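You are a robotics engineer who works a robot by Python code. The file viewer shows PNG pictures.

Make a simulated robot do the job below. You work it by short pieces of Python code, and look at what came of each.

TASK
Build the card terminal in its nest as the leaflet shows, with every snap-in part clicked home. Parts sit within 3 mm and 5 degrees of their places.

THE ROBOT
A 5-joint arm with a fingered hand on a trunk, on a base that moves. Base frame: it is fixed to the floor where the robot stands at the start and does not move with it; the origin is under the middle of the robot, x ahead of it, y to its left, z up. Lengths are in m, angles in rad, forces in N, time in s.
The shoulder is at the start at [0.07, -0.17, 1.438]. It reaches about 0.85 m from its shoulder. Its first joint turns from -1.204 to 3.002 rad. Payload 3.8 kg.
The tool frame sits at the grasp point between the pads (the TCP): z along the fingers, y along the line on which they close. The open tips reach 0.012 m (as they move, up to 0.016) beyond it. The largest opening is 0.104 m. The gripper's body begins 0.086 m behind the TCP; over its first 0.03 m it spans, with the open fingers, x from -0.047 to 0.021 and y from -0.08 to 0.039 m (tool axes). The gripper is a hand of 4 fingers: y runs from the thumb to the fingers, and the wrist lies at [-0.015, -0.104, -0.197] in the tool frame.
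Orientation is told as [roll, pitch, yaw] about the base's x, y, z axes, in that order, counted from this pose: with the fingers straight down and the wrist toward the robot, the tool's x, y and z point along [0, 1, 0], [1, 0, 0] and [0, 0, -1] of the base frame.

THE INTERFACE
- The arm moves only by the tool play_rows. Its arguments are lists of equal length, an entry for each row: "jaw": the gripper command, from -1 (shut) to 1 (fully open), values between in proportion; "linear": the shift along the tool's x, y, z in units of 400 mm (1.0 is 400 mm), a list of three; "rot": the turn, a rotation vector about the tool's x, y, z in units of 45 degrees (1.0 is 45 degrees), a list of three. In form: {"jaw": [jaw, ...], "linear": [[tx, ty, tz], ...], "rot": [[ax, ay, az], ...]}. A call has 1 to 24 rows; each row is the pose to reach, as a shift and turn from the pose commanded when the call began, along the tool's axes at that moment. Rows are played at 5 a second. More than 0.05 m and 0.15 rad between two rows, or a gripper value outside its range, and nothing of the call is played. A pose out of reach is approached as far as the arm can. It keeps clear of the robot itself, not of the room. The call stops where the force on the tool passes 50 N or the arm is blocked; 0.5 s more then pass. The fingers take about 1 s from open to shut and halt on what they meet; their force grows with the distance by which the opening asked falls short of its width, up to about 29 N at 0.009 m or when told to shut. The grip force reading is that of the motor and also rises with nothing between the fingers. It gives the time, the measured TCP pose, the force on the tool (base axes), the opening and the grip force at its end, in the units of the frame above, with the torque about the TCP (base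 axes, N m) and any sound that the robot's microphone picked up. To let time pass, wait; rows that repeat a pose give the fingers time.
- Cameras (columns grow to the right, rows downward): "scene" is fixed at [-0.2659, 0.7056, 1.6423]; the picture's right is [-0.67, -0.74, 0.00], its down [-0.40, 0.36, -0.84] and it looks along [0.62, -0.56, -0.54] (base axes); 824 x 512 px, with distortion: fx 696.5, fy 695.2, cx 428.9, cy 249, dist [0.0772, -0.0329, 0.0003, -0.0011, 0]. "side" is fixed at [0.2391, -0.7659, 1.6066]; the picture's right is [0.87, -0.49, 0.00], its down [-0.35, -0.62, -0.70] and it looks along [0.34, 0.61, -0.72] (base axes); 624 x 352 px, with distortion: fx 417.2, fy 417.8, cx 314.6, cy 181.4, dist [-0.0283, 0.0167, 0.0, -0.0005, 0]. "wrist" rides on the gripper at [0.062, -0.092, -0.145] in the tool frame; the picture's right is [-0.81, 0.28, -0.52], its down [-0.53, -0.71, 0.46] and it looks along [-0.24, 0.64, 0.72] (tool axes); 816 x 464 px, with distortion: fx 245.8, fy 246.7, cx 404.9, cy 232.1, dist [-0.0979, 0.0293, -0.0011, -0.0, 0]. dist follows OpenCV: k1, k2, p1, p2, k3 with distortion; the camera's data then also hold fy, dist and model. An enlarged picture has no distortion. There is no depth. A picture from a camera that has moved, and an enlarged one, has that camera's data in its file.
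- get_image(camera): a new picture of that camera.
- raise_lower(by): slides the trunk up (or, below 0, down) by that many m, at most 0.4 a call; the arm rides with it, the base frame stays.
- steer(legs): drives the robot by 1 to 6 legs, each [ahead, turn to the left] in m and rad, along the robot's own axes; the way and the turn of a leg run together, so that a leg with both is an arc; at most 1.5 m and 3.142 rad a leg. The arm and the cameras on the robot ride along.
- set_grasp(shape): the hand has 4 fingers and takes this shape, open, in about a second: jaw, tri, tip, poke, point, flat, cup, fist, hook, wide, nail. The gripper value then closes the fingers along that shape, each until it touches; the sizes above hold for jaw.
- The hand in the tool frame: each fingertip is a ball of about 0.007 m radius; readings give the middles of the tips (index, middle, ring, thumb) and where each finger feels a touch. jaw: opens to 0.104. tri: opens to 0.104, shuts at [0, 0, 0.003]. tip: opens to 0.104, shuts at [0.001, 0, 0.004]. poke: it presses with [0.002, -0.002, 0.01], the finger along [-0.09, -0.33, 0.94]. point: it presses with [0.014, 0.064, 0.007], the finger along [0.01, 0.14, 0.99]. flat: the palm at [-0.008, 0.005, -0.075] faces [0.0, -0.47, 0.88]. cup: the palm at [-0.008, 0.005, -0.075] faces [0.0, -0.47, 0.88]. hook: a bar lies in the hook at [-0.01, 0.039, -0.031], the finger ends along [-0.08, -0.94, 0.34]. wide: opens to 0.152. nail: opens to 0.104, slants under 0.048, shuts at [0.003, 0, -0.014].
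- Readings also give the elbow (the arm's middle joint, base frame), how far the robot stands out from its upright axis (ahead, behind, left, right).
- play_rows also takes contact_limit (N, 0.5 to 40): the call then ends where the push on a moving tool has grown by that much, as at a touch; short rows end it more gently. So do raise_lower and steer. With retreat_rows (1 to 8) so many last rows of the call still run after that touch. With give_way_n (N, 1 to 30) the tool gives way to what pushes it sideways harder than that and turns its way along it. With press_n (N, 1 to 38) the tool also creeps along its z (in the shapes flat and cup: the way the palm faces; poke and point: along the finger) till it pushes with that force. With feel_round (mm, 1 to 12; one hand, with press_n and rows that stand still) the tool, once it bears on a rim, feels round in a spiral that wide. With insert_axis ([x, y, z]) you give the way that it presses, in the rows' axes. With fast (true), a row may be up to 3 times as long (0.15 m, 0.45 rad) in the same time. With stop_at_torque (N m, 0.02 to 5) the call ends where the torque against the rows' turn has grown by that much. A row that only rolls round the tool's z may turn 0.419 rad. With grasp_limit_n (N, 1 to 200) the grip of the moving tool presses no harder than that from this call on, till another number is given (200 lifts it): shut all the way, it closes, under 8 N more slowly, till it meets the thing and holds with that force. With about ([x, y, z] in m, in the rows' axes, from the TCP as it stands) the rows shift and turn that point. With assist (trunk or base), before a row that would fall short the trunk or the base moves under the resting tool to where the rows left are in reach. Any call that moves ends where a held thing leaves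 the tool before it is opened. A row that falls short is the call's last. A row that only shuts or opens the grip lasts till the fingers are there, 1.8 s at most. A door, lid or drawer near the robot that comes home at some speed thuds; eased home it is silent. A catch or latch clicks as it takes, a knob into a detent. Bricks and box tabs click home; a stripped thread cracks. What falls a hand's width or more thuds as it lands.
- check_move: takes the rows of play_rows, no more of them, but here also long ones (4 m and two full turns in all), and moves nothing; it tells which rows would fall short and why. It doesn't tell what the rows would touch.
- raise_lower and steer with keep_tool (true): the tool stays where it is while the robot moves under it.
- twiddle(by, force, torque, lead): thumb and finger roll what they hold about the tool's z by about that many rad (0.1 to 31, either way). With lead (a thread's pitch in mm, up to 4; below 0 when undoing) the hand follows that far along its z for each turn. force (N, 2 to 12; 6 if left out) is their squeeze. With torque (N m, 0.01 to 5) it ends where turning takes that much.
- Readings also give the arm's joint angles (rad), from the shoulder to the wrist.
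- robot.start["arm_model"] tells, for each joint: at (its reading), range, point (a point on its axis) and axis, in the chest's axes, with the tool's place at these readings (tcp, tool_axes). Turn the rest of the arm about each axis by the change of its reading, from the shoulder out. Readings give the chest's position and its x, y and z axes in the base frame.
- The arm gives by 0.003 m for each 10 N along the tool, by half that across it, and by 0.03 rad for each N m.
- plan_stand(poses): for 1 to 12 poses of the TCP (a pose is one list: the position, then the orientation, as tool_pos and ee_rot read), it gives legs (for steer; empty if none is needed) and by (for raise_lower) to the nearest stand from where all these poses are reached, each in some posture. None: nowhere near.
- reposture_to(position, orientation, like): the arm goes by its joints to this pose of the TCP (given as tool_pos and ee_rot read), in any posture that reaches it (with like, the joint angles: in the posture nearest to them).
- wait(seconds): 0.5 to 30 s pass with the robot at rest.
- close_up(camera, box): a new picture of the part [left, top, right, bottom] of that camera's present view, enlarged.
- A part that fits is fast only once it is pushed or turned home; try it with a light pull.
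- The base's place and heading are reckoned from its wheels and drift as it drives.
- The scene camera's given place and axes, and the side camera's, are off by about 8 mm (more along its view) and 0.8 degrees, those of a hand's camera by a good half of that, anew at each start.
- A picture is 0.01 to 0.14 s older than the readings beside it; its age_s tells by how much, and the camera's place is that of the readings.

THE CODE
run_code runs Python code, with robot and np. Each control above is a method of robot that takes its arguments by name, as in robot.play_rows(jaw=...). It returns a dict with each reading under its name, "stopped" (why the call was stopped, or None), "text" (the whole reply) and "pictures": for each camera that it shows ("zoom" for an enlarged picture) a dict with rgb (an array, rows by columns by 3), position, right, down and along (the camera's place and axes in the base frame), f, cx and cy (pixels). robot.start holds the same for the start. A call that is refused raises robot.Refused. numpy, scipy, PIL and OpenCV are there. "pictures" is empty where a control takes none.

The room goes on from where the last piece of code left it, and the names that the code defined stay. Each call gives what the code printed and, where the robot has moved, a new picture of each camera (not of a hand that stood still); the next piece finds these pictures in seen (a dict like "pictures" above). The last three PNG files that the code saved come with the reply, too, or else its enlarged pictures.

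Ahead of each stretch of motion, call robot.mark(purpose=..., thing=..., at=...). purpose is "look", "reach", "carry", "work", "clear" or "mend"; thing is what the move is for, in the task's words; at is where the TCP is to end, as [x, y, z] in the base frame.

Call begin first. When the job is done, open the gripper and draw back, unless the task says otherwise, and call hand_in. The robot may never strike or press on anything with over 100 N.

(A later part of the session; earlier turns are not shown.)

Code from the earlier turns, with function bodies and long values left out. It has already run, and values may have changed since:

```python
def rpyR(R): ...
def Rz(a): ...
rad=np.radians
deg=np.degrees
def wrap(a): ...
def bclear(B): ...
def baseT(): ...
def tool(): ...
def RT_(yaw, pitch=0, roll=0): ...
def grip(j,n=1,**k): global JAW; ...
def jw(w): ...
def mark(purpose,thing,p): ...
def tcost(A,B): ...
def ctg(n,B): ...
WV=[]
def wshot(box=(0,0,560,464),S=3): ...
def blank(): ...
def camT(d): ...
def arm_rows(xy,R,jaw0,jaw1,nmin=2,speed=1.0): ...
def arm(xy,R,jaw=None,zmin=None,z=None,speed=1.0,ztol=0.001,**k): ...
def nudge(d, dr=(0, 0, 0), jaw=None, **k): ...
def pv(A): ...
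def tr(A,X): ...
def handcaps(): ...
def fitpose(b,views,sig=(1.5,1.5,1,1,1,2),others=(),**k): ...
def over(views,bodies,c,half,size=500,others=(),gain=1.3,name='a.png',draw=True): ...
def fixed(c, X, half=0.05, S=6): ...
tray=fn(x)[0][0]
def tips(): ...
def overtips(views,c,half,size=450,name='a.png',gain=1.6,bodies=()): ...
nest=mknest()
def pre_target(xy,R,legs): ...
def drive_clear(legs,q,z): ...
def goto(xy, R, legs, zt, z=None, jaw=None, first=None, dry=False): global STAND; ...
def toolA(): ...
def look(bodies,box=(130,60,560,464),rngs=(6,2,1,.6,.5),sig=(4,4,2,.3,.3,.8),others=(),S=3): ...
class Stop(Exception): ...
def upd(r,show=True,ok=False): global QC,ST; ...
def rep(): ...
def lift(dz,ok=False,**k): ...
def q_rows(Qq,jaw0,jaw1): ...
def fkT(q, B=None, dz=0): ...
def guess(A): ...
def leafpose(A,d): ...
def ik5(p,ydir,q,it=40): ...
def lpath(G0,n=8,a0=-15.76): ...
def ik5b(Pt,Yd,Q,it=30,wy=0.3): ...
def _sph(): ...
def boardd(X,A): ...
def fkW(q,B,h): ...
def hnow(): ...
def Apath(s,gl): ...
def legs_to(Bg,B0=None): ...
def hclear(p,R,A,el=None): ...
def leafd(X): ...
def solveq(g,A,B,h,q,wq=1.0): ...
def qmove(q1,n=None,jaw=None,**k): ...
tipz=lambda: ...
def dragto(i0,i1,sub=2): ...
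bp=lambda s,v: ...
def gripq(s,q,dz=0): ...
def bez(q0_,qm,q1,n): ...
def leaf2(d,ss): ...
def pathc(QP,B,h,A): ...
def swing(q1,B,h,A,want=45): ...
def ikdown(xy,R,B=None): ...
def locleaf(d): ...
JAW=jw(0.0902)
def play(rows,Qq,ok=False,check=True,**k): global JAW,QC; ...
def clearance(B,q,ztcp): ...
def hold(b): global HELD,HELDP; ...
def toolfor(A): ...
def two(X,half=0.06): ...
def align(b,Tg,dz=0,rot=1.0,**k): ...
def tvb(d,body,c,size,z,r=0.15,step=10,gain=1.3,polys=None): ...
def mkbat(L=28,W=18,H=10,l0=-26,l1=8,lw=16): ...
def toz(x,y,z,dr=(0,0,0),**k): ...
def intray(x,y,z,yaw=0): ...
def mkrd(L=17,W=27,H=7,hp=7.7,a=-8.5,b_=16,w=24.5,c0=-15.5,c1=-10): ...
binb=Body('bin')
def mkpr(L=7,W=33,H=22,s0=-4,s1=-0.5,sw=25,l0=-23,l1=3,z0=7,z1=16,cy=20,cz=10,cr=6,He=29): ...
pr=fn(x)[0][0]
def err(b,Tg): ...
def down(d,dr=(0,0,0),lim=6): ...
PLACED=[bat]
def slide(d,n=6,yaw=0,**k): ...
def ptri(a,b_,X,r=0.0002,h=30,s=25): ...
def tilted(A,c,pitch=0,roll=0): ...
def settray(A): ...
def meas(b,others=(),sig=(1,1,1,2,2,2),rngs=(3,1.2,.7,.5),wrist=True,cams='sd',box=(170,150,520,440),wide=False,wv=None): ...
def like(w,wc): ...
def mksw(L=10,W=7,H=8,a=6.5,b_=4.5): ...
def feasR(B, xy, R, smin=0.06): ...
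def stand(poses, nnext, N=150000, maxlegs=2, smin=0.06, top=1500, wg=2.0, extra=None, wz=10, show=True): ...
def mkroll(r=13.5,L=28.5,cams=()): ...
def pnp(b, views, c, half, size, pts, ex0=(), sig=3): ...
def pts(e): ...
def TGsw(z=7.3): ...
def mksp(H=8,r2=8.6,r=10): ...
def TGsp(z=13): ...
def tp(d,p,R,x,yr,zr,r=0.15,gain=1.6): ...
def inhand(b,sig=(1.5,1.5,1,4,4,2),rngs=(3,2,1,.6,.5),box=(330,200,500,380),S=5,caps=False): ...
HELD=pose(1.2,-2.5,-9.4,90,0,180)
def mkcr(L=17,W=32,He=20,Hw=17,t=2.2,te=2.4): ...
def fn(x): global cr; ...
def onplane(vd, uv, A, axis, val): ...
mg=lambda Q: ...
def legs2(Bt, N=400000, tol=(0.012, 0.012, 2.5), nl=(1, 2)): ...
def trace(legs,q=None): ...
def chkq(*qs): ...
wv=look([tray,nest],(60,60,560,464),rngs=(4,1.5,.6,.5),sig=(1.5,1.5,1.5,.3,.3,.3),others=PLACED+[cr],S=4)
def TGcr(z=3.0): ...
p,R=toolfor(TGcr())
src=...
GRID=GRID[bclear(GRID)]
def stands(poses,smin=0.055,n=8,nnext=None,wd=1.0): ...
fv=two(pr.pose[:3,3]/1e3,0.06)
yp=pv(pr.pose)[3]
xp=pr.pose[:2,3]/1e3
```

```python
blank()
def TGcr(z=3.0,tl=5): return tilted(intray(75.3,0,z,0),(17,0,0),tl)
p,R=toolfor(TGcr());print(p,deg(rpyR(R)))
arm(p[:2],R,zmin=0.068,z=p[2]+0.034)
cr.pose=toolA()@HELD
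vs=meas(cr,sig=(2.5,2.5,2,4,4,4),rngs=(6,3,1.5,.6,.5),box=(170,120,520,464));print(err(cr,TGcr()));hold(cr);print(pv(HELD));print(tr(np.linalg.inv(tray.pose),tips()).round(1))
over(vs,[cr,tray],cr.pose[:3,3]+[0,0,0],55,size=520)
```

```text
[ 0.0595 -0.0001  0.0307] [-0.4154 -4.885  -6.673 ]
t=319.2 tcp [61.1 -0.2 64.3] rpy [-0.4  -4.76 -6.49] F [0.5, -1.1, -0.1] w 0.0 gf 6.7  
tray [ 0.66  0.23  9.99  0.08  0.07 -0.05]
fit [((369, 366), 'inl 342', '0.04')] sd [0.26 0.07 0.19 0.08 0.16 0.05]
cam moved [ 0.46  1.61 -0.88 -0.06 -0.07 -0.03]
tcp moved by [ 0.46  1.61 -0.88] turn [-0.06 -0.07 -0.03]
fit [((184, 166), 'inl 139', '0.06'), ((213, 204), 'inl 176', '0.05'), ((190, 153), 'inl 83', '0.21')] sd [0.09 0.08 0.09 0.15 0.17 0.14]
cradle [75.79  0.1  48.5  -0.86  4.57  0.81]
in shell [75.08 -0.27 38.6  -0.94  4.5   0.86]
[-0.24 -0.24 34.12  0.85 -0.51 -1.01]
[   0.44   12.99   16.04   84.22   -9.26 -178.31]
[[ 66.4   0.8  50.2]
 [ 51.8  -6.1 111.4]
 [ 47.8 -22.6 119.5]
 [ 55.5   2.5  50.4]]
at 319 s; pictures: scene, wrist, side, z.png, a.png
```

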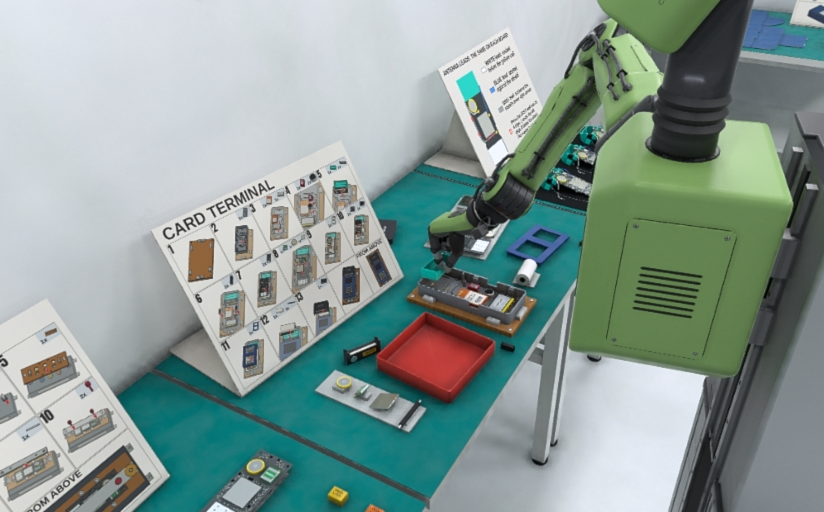

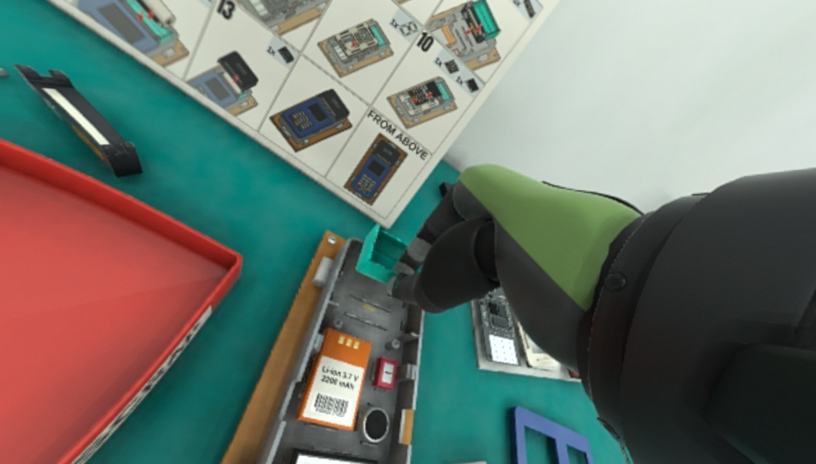

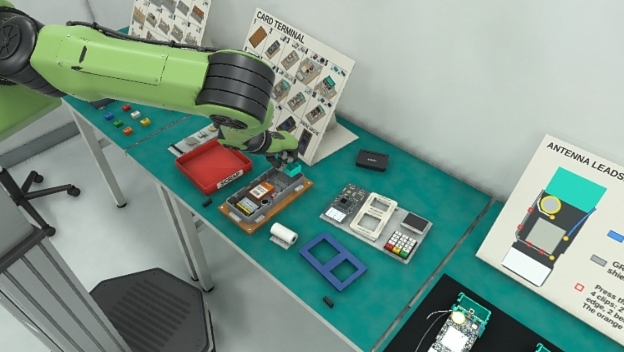

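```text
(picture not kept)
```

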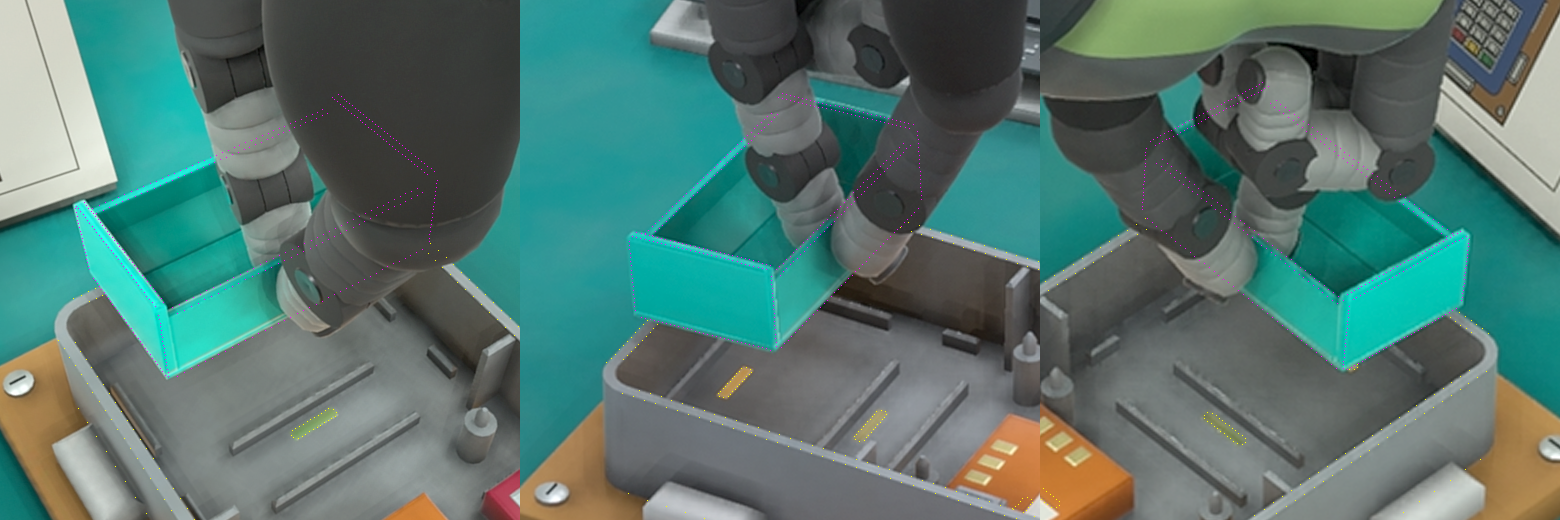

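```python
blank()
down([0.1,0,-28],(0,0,0.9),lim=2)
cr.pose=toolA()@HELD
vs=meas(cr,sig=(1.5,1.5,1.5,2,2,2),rngs=(3,1.5,.8,.5),box=(170,120,520,464));print(err(cr,TGcr()));hold(cr);print(pv(HELD))
over(vs,[cr,tray],cr.pose[:3,3]+[0,0,8],50,size=520)
```

```text
t=322.0 tcp [60.7 -0.2 36.9] rpy [-0.23 -4.64 -6.06] F [0.1, 0.4, -0.6] w 0.0 gf 7.3  
tray [ 0.66  0.23 10.    0.08  0.07 -0.04]
fit [((399, 391), 'inl 365', '0.04')] sd [0.22 0.05 0.17 0.07 0.14 0.04]
cam moved [ 0.55  0.57  2.24  0.24 -0.02  0.01]
tcp moved by [0.55 0.57 2.24] turn [ 0.24 -0.02  0.01]
fit [((186, 172), 'inl 142', '0.08'), ((184, 170), 'inl 144', '0.05'), ((153, 127), 'inl 83', '0.20')] sd [0.09 0.08 0.08 0.13 0.17 0.15]
cradle [74.96  0.2  21.96  0.14  4.73  0.34]
in shell [74.29 -0.14 12.06  0.07  4.66  0.38]
[-1.06 -0.13  7.58  0.37 -0.34  0.03]
[   1.35   12.25   18.23   83.71   -9.32 -178.92]
at 322 s; pictures: scene, wrist, side, z.png, a.png
```

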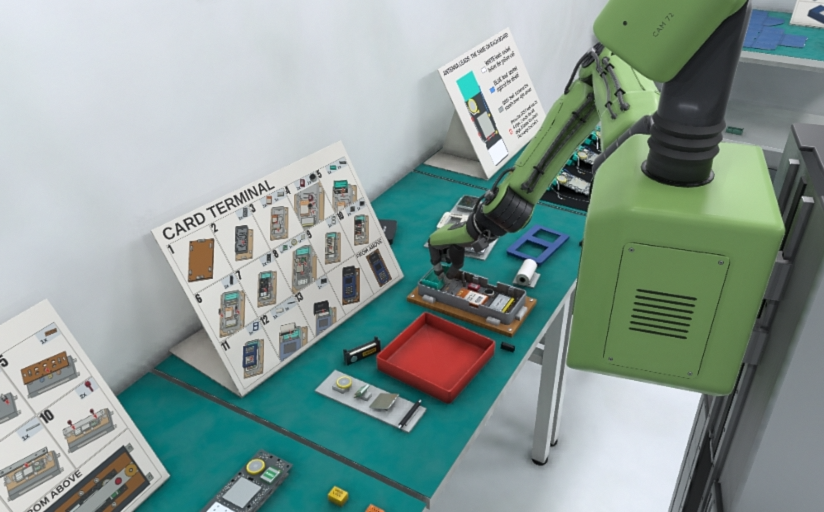

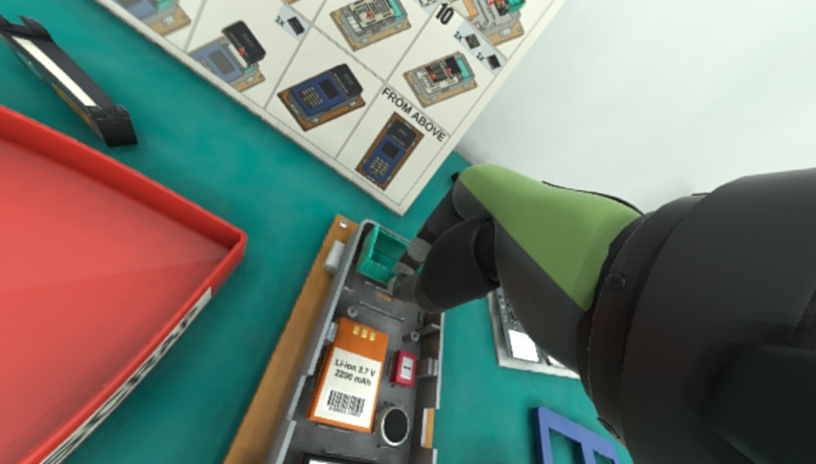

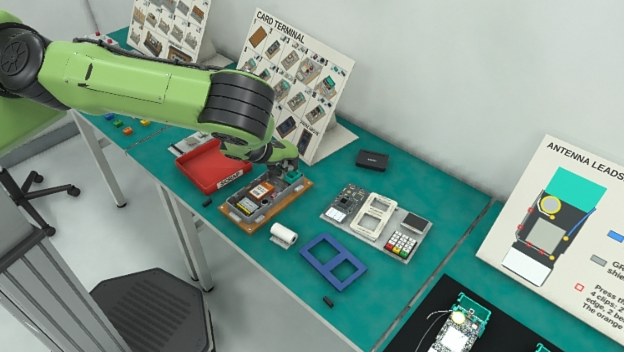

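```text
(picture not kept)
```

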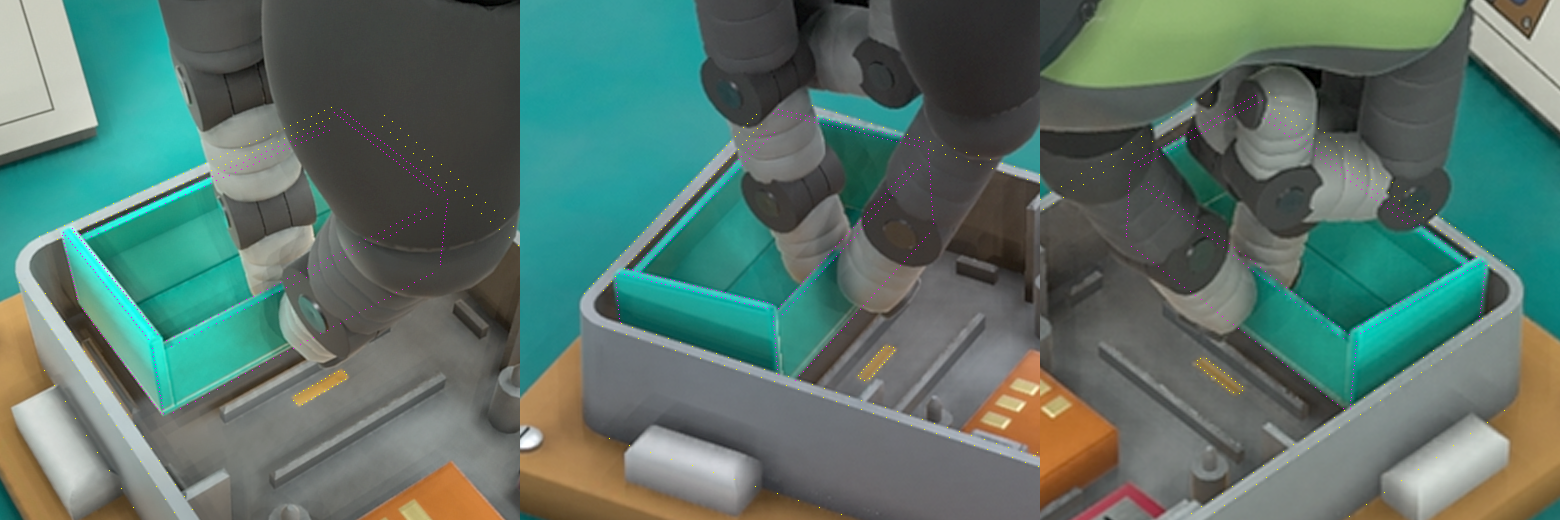

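```python
blank()
down([0.8,0.1,-11.5],lim=3.5)
cr.pose=toolA()@HELD
vs=meas(cr,sig=(1.5,1.5,1.5,2,3,2),rngs=(3,1.5,.8,.5),box=(170,120,520,464));print(err(cr,TGcr(3,0)));hold(cr);print(pv(HELD))
over(vs,[cr,tray],cr.pose[:3,3]+[0,0,8],50,size=520)
```

```text
>> ['heard: snap']
t=324.3 tcp [62.   2.8 28.3] rpy [-0.46 -4.93 -5.99] F [-0.4, -2.2, 2.7] w 0.0 gf 7.2 the force on the tool changed by as much as was asked; the commanded pose is now the measured one {'heard': 'snap'}
tray [ 0.67  0.25  9.98  0.07  0.07 -0.04]
fit [((367, 355), 'inl 338', '0.03')] sd [0.28 0.06 0.2  0.08 0.17 0.05]
cam moved [ 0.51  0.87 -1.38  0.1  -0.08  0.17]
tcp moved by [ 0.51  0.87 -1.38] turn [ 0.1  -0.08  0.17]
fit [((173, 133), 'inl 130', '0.08'), ((158, 157), 'inl 141', '0.06'), ((152, 139), 'inl 98', '0.10')] sd [0.09 0.08 0.07 0.11 0.19 0.14]
cradle [76.16  0.22 13.61 -0.1  -0.02 -0.22]
in shell [75.49 -0.13  3.72 -0.18 -0.09 -0.18]
[ 0.19 -0.13  0.72 -0.18 -0.09 -0.18]
[  -1.89   12.75   14.53   84.22   -4.84 -179.27]
at 324 s; pictures: scene, wrist, side, z.png, a.png
```

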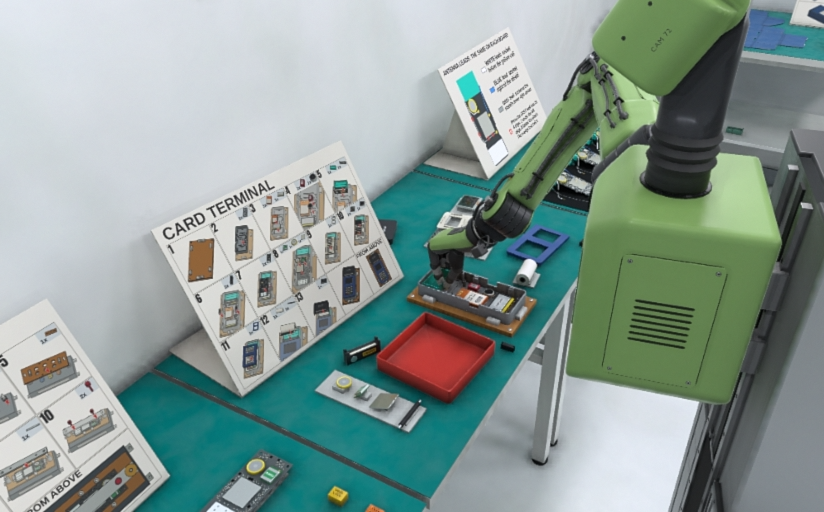

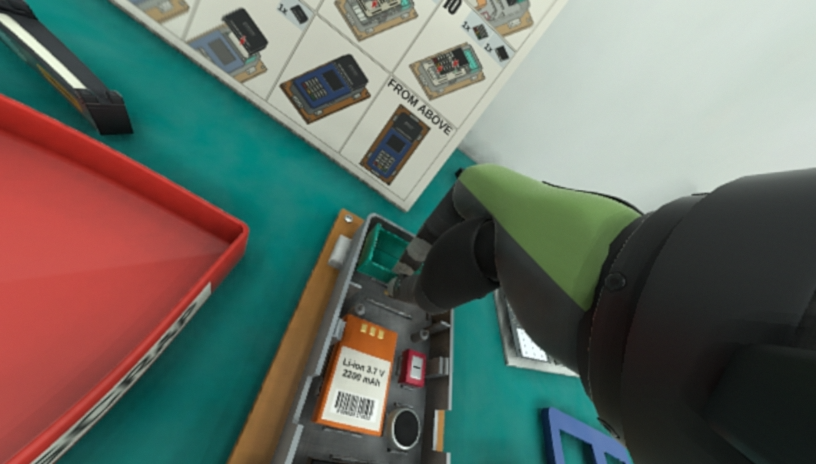

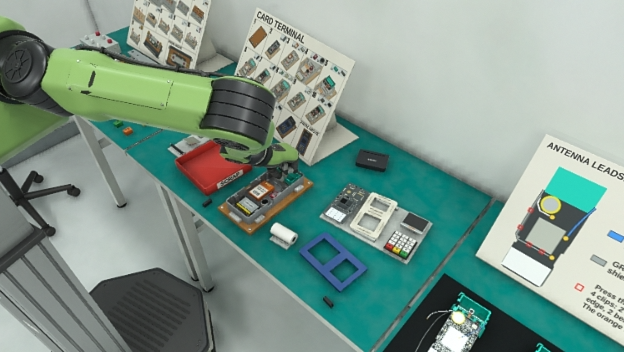

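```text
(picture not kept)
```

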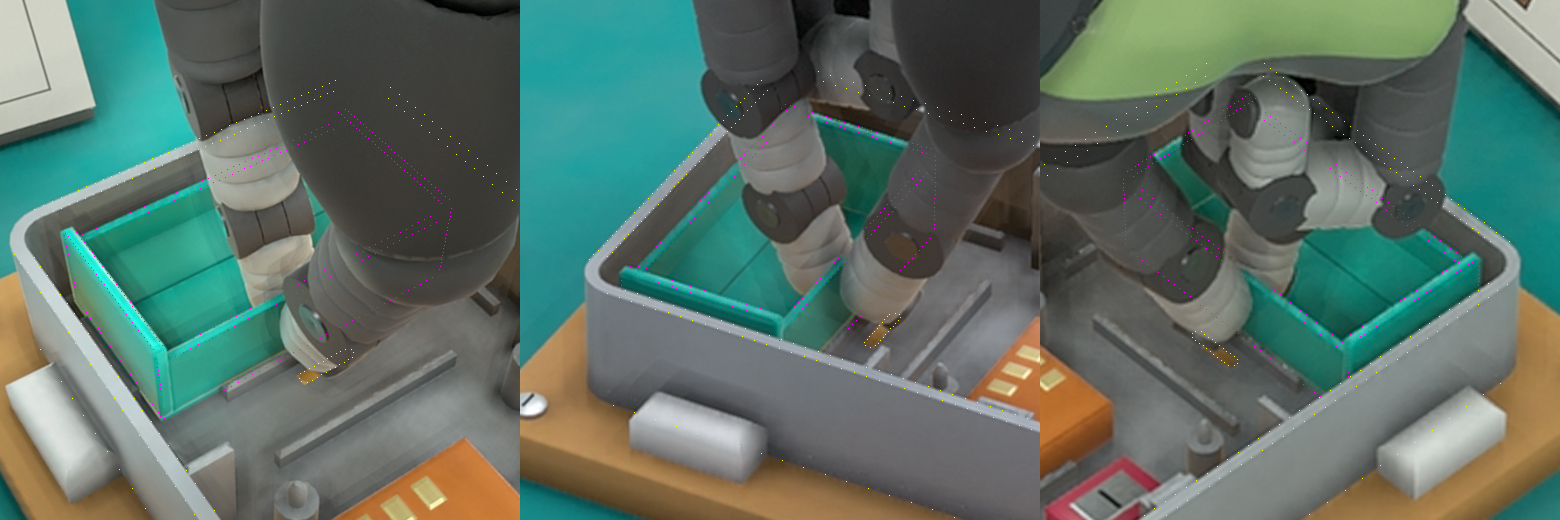

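```python
blank()
mark('clear','paper cradle',tool()[0]+[0,0,0.045])
grip(jw(0.012),1);hold(None)
lift(0.045)
cr.pose=intray(75.4,0,3.5);PLACED.append(cr)
S4=stands([(xp,RT_(yp+90)),((0.0486,0),RT_(90)),((-0.12,0.093),RT_(88)),((-0.0248,0.0407),RT_(90))],nnext=16)
```

```text
t=325.8 tcp [61.7  2.1 27.1] rpy [-0.34 -4.93 -5.82] F [-0.3, -0.7, 0.1] w 0.0118 gf 0.0  {'mean force': [-0.2, -0.42, 1.14]}
t=326.8 tcp [63.4  2.8 72.5] rpy [-0.34 -4.76 -5.88] F [0.3, 0.4, 0.0] w 0.0118 gf 0.0  
1146 stands
[-0.62  0.18 44.  ] cost 99.9 s 0.09 [-0.24 -0.35 -0.46 -0.43]
[-0.6   0.22 36.  ] cost 100.0 s 0.073 [-0.18 -0.32 -0.45 -0.41]
[-0.62  0.2  40.  ] cost 100.1 s 0.078 [-0.2  -0.32 -0.45 -0.41]
[-0.64  0.16 48.  ] cost 100.4 s 0.087 [-0.25 -0.34 -0.47 -0.43]
[-0.64  0.14 52.  ] cost 100.6 s 0.091 [-0.28 -0.37 -0.48 -0.44]
[-0.62  0.18 40.  ] cost 100.6 s 0.069 [-0.18 -0.32 -0.44 -0.4 ]
[-0.64  0.18 44.  ] cost 100.7 s 0.078 [-0.21 -0.31 -0.46 -0.41]
[-0.62  0.16 48.  ] cost 100.7 s 0.096 [-0.28 -0.37 -0.48 -0.44]
at 327 s; pictures: scene, wrist, side, z.png
```

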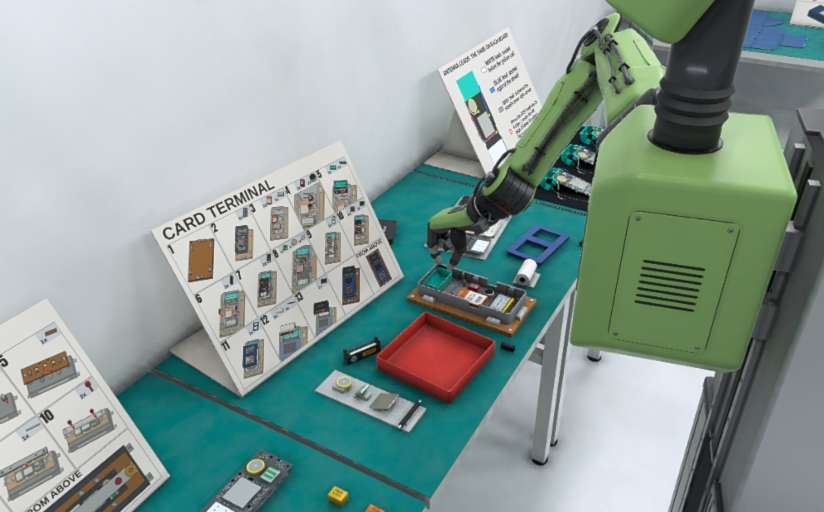

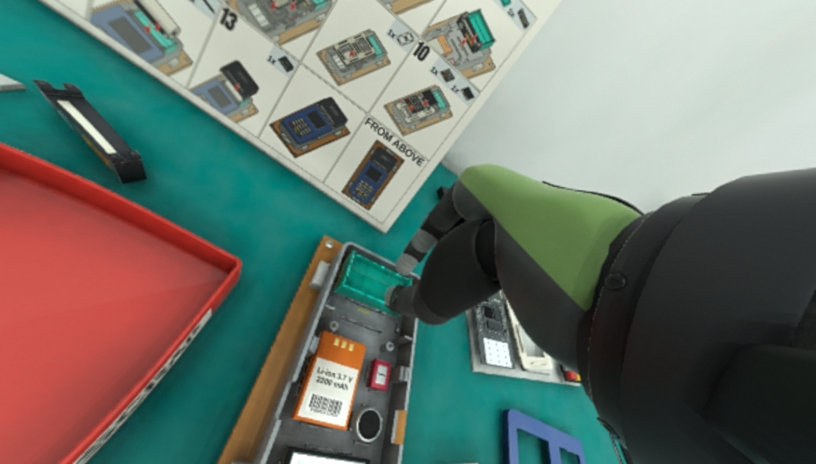

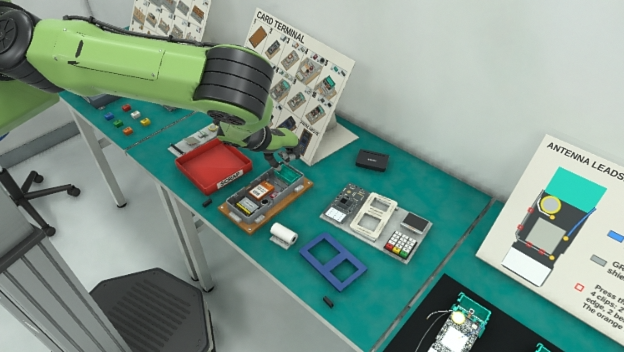

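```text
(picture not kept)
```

```python
blank()
wv=look([tray,nest],(170,120,520,464),rngs=(4,1.5,.6,.5),sig=(1.5,1.5,1.5,.3,.3,.3),others=PLACED,S=4)
w=like(wshot((10,50,200,220),6),wv);VPR=[fixed('s',pr.pose[:3,3]/1e3,0.06),w,WV[20].get('loc',None) or camT(WV[20])]
fitpose(pr,VPR[:1],sig=(1,1,.2,.1,.1,2),rngs=(2,1,.6,.5))
over(VPR[:2],[pr],pr.pose[:3,3]+[0,0,14],42,size=750)
xp=pr.pose[:2,3]/1e3;yp=pv(pr.pose)[3]
legs=legs2((-0.62,0.18,44));trace(legs)
goto(xp,RT_(yp+90),legs,0.075,dry=True)
```

```text
fit [((428, 392), 'inl 383', '0.03')] sd [0.27 0.07 0.18 0.07 0.15 0.04]
cam moved [-1.31 -0.97 -0.51  0.13 -0.06 -0.16]
tcp moved by [-1.31 -0.97 -0.51] turn [ 0.13 -0.06 -0.16]
fit [((304, 287), 'inl 249', '0.03')] sd [0.23 0.32 0.33 0.15 0.15 0.18]
printer [ 95.85 234.36  -0.29 -27.22   0.04  -0.01]
[(np.float64(3.6), [[-0.246, 0.526]], array([-0.622,  0.184, 44.   ])), (np.float64(5.0), [[-0.103, 0.26], [-0.143, 0.267]], array([-0.62,  0.18, 44.  ]))]
hand track [[0.04, 0.05], [0.01, 0.09], [-0.02, 0.13], [-0.06, 0.16]]
clear arm-first -0.015 drive-first 0.054 pre 0.003 z end 0.221 rows 8 q [-0.8   2.2   1.39  0.42  1.95] via [ 0.24 -0.02]
at 327 s; pictures: z.png, a.png
```

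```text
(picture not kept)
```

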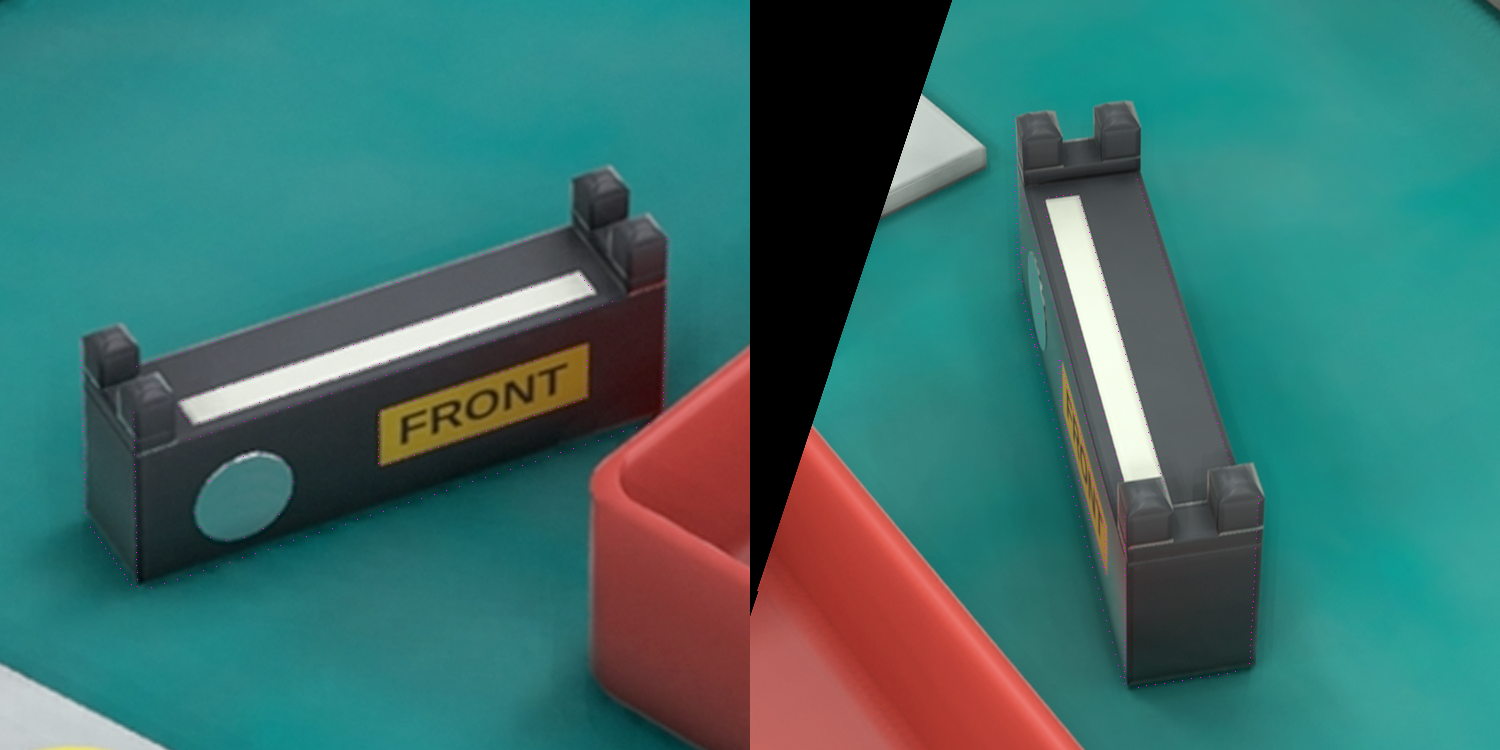

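```python
blank()
mark('reach','printer',np.r_[xp,0.027])
goto(xp,RT_(yp+90),legs,0.078,z=0.075,jaw=jw(0.076),first='drive')
fv=two(np.r_[xp,0.03],0.08)
wv=look([pr],(130,60,560,464),rngs=(18,8,3,1,.6,.5),sig=(8,8,1.5,.2,.2,1),others=[binb])
overtips([wv]+fv,np.r_[xp*1e3,40],75,size=520,bodies=[pr]);rep();print(tr(np.linalg.inv(pr.pose),tips()).round(1))
```

```text
clear arm-first -0.015 drive-first 0.056 pre 0.006 z end 0.224 rows 8 q [-0.8   2.2   1.39  0.42  1.95] via [ 0.24 -0.02]
base [-0.6188  0.1814] 44.3 None
t=334.4 tcp [ 94.8 235.   75.8] rpy [-0.06 -0.29 62.88] F [-0.8, -0.4, 0.6] w 0.0783 gf 0.1  
fit [((296, 274), 'inl 158', '0.17')] sd [0.45 0.34 0.84 0.29 0.29 0.17]
cam moved [ 1.37 -5.33 -0.29 -0.04 -0.05 -0.49]
tcp moved by [ 1.37 -5.33 -0.29] turn [-0.04 -0.05 -0.49]
t=334.4 tcp [ 96.2 229.7  75.5] rpy [-0.06 -0.29 62.4 ] F [-0.8, -0.4, 0.6] w 0.0783 gf 0.1  
[[  2.9  41.4  72.1]
 [ 11.2  -8.5 122.5]
 [ 26.7 -11.4 131.1]
 [  1.9 -49.5  72. ]]
at 334 s; pictures: scene, wrist, side, z.png, a.png
```

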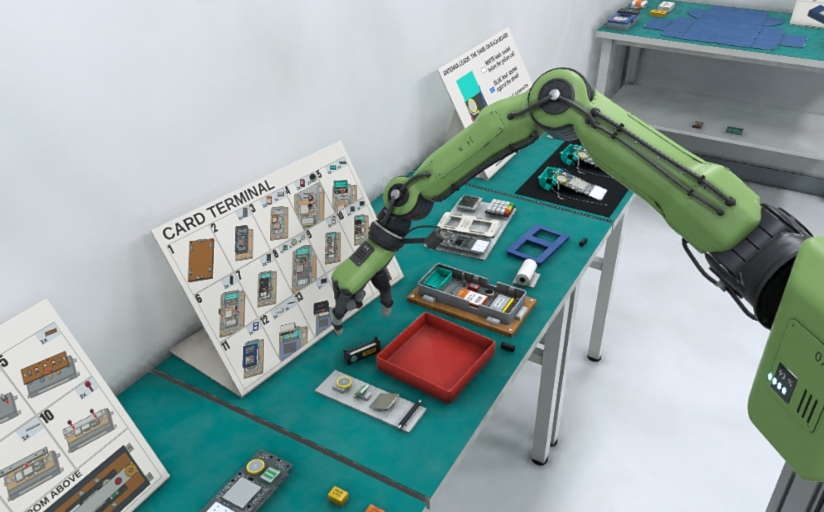

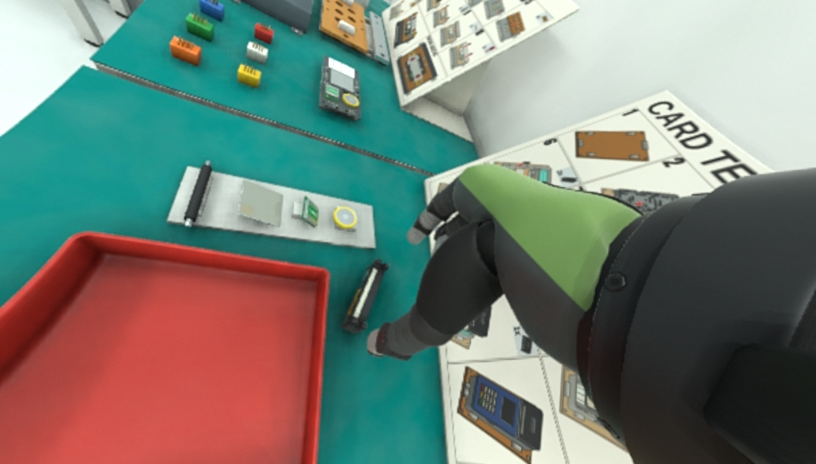

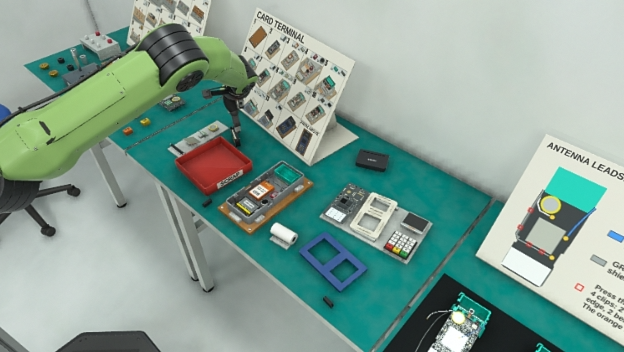

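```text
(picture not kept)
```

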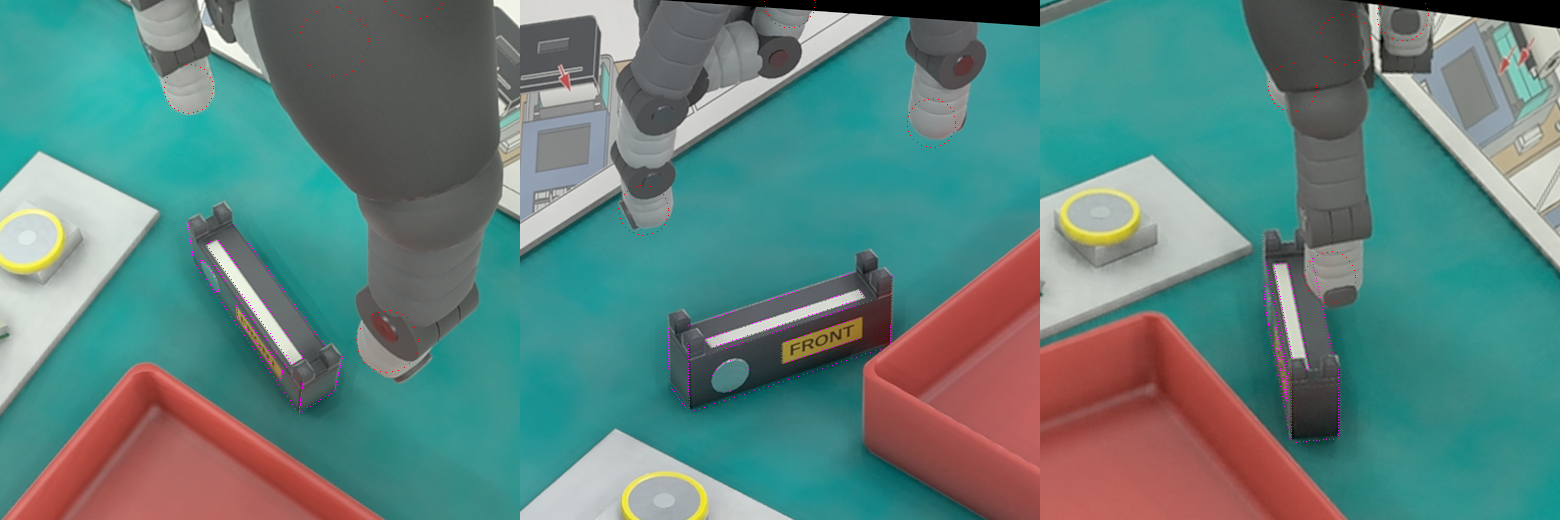

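```python
blank()
fitpose(pr,fv,sig=(1,1,.7,.1,.1,1.5),rngs=(2,1,.6,.5),others=[binb])
wv=look([pr],(130,60,560,464),rngs=(3,1.5,.6,.5),sig=(2,2,1.5,.2,.2,1),others=[binb],S=4)
WLP=like(wshot((150,140,400,270),6),wv)
t=tr(np.linalg.inv(pr.pose),tips());m=(t[0]+t[3])/2;print(m);d=-pr.pose[:3,:3]@[m[0],m[1],0]
nudge([d[0],d[1],44-tool()[0][2]*1e3],(0,0,pv(pr.pose)[3]+90-deg(rpyR(tool()[1]))[2]))
fv=two(np.r_[xp,0.03],0.08)
wv=look([pr],(130,60,560,464),rngs=(3,1.5,.6,.5),sig=(2,2,1.5,.2,.2,.5),others=[binb],S=4)
overtips([wv]+fv,np.r_[xp*1e3,30],60,size=520,bodies=[pr]);rep();print(tr(np.linalg.inv(pr.pose),tips()).round(1))
```

```text
fit [((294, 279), 'inl 232', '0.05'), ((269, 259), 'inl 104', '0.33')] sd [0.07 0.1  0.08 0.15 0.15 0.13]
printer [ 95.66 234.53  -0.13 -27.19   0.04  -0.02]
fit [((304, 263), 'inl 211', '0.11')] sd [0.43 0.29 0.79 0.28 0.29 0.15]
cam moved [-0.04  0.12  1.22 -0.03  0.06  0.01]
tcp moved by [-0.04  0.12  1.22] turn [-0.03  0.06  0.01]
[ 2.5404 -4.0588 73.11  ]
t=336.4 tcp [ 96.8 235.1  44.8] rpy [-0.11 -0.06 62.86] F [-0.2, 0.2, -0.2] w 0.0783 gf 0.0  
fit [((284, 269), 'inl 211', '0.11')] sd [0.34 0.2  0.61 0.29 0.28 0.15]
cam moved [-0.8  -0.21  1.82 -0.    0.07  0.07]
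tcp moved by [-0.8  -0.21  1.82] turn [-0.    0.07  0.07]
t=336.4 tcp [ 96.  234.9  46.6] rpy [-0.11 -0.06 62.94] F [-0.2, 0.2, -0.2] w 0.0783 gf 0.0  
[[  0.2  45.9  42.9]
 [  8.9  -3.8  93.6]
 [ 24.5  -6.5 102.1]
 [  0.  -45.   43.2]]
at 336 s; pictures: scene, wrist, side, z.png, a.png
```

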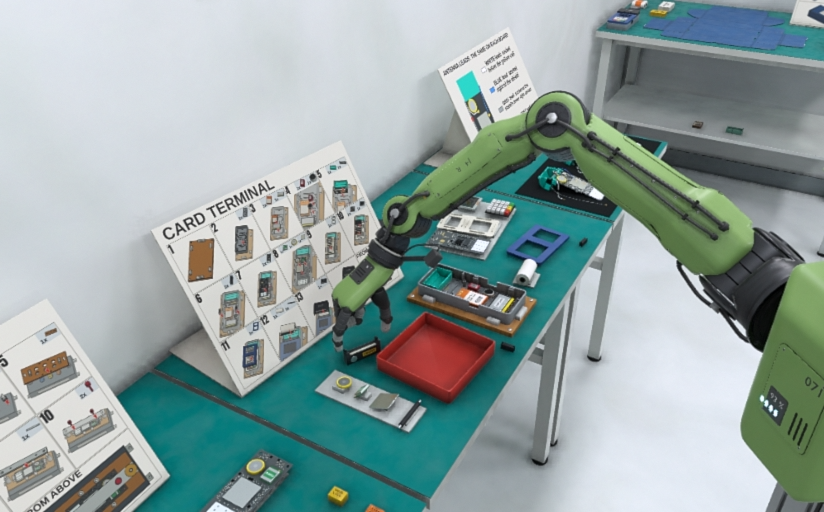

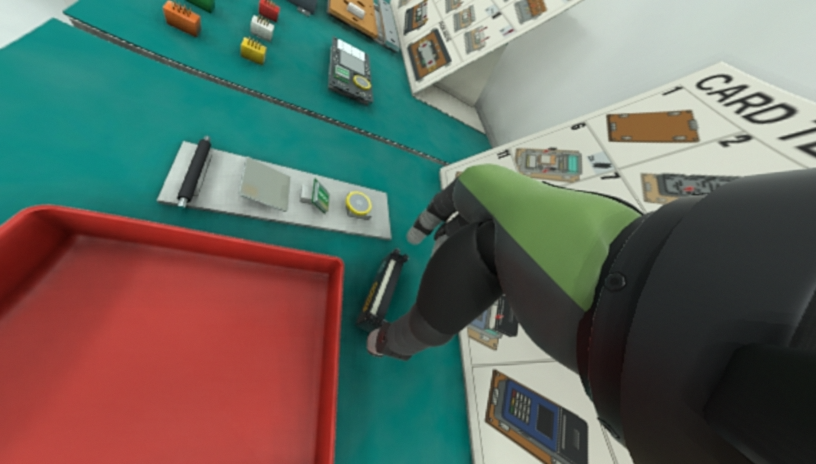

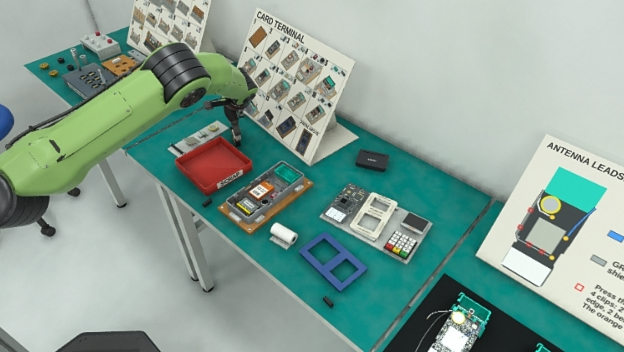

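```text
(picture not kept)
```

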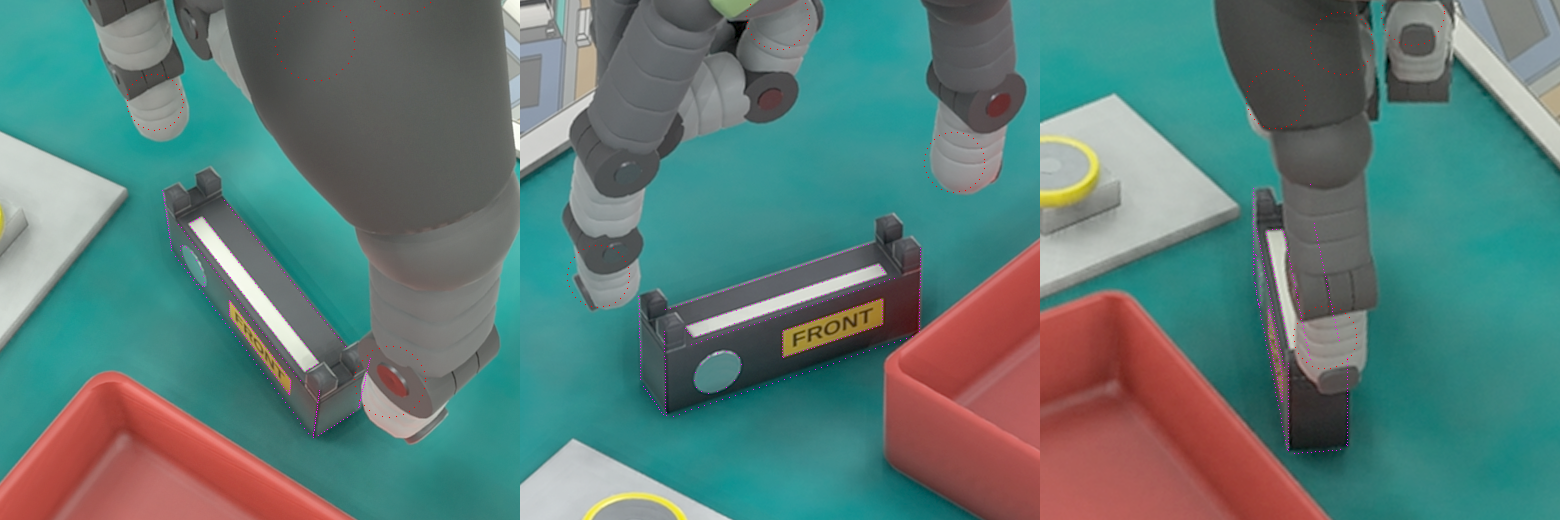

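```python
blank()
lift(-0.0187,ok=True,contact_limit=2.5)
if ST['stopped']: raise Exception('contact')
grip(-1,1,grasp_limit_n=7)
hold(pr)
mark('carry','printer',np.array([0.0492,0,0.047]))
lift(0.012)
pr.pose=toolA()@HELD
fv=two(pr.pose[:3,3]/1e3+[0,0,0.015],0.07);w=wshot((300,180,500,400),5);a=camT(w);a['caps']=handcaps()
fitpose(pr,fv[:1]+[a],sig=(1.5,1.5,1.5,3,3,2),rngs=(4,2,1,.6,.5),others=[binb]);hold(pr);print(pv(HELD));print(tr(np.linalg.inv(pr.pose),tips()).round(1))
overtips([a]+fv,pr.pose[:3,3]+[0,0,18],50,size=520,bodies=[pr])
```

```text
t=338.1 tcp [ 96.8 234.6  27.7] rpy [-0.11  0.06 62.94] F [0.3, -0.8, 0.1] w 0.0783 gf 0.1  
t=339.6 tcp [ 96.5 234.6  27.7] rpy [-0.23  0.06 62.94] F [0.8, 0.1, 0.7] w 0.0638 gf 7.1  {'mean force': [-0.06, 0.17, 0.15]}
t=340.4 tcp [ 95.9 234.5  37.4] rpy [-0.06  0.11 62.94] F [0.7, -0.3, -0.3] w 0.0619 gf 6.7  
fit [((276, 237), 'inl 205', '0.06'), ((258, 222), 'inl 197', '0.04')] sd [0.07 0.11 0.1  0.29 0.23 0.18]
printer [ 95.68 232.13  10.25 -26.67  -0.38  -0.72]
[ -0.87  -2.14  27.16 179.61   0.32 179.4 ]
[[ -0.7  38.1  23.1]
 [  9.   -1.4  85.3]
 [ 24.   -3.9  91.4]
 [ -0.7 -36.7  24.4]]
at 340 s; pictures: scene, wrist, side, z.png, a.png
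```

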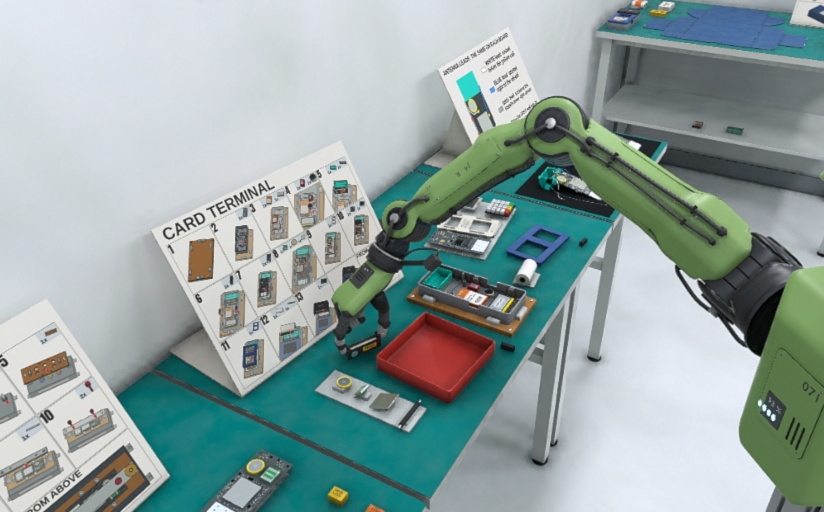

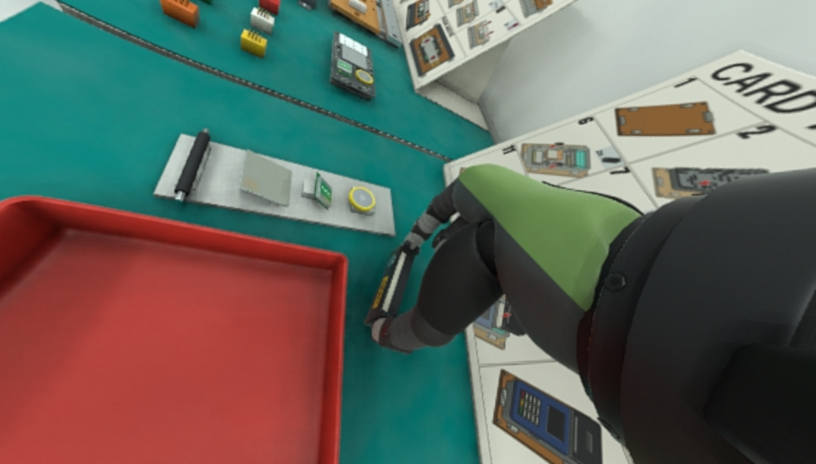

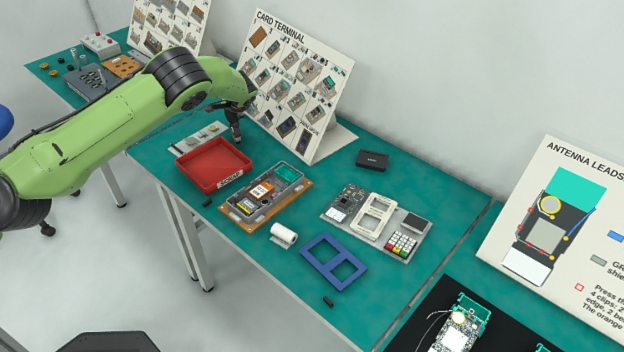

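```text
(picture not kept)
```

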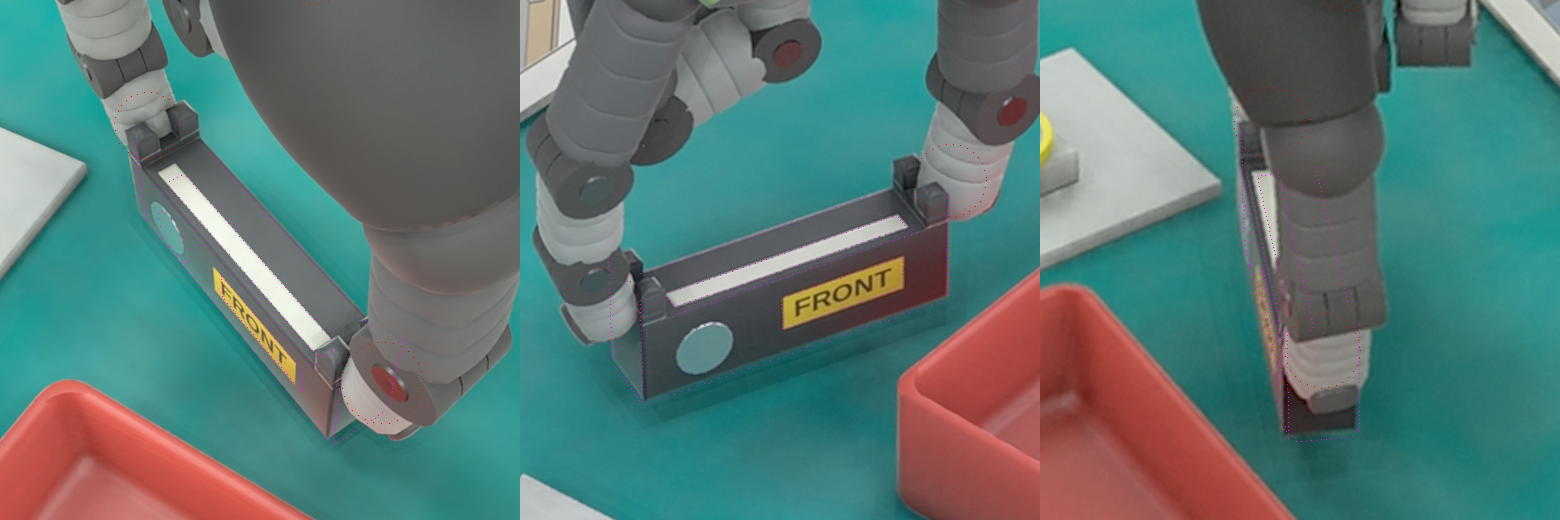

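```python
blank()
def TGpr(z=9.0): return intray(48.6,0,z,0)
p,R=toolfor(TGpr());print(p,deg(rpyR(R)))
rows,zs,Qq=arm_rows(p[:2],R,JAW,JAW);print(zs.round(3),[round(clearance(baseT(),q,z-zs.min()+0.072),3) for q,z in zip(Qq,zs)])
arm(p[:2],R,zmin=0.072,z=p[2]+0.022)
pr.pose=toolA()@HELD
vs=meas(pr,sig=(2.5,2.5,2,3,3,2),rngs=(6,3,1.5,.6,.5),box=(60,100,520,464),wide=True);print(err(pr,TGpr()));hold(pr);print(pv(HELD));print(tr(np.linalg.inv(tray.pose),tips()).round(1))
over(vs,[pr,tray],pr.pose[:3,3]+[0,0,0],55,size=520)
```

```text
[0.0486 0.0022 0.0461] [ 0.4014 -0.5537 89.6805]
[ 0.037  0.031  0.015 -0.007 -0.029 -0.046 -0.057 -0.06  -0.06  -0.059] [np.float64(0.123), np.float64(0.121), np.float64(0.115), np.float64(0.107), np.float64(0.1), np.float64(0.095), np.float64(0.093), np.float64(0.092), np.float64(0.095), np.float64(0.097)]
t=346.3 tcp [49.4  1.3 67.7] rpy [ 0.69 -0.34 89.47] F [-0.6, 0.3, 0.8] w 0.0624 gf 7.2  
tray [ 0.66  0.28 10.    0.08  0.07 -0.04]
fit [((666, 636), 'inl 585', '0.04')] sd [0.12 0.06 0.11 0.06 0.08 0.03]
cam moved [ 0.37 -0.76 -2.32  0.05  0.25  0.06]
tcp moved by [ 0.37 -0.76 -2.32] turn [0.05 0.25 0.06]
fit [((264, 254), 'inl 227', '0.05'), ((264, 244), 'inl 209', '0.10'), ((271, 271), 'inl 207', '0.11')] sd [0.06 0.11 0.11 0.27 0.18 0.13]
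printer [49.21  0.3  40.48 -0.02 -0.44  0.86]
in shell [48.52 -0.07 30.54 -0.09 -0.51  0.9 ]
[-0.06 -0.05 21.54  0.9  -0.51 -0.09]
[   0.21   -0.44   24.91  179.54    1.13 -179.49]
[[ 49.1  36.4  51.2]
 [ 57.8  -2.6 113.5]
 [ 74.   -5.4 119.5]
 [ 48.7 -38.3  52.2]]
at 346 s; pictures: scene, wrist, side, z.png, a.png
```

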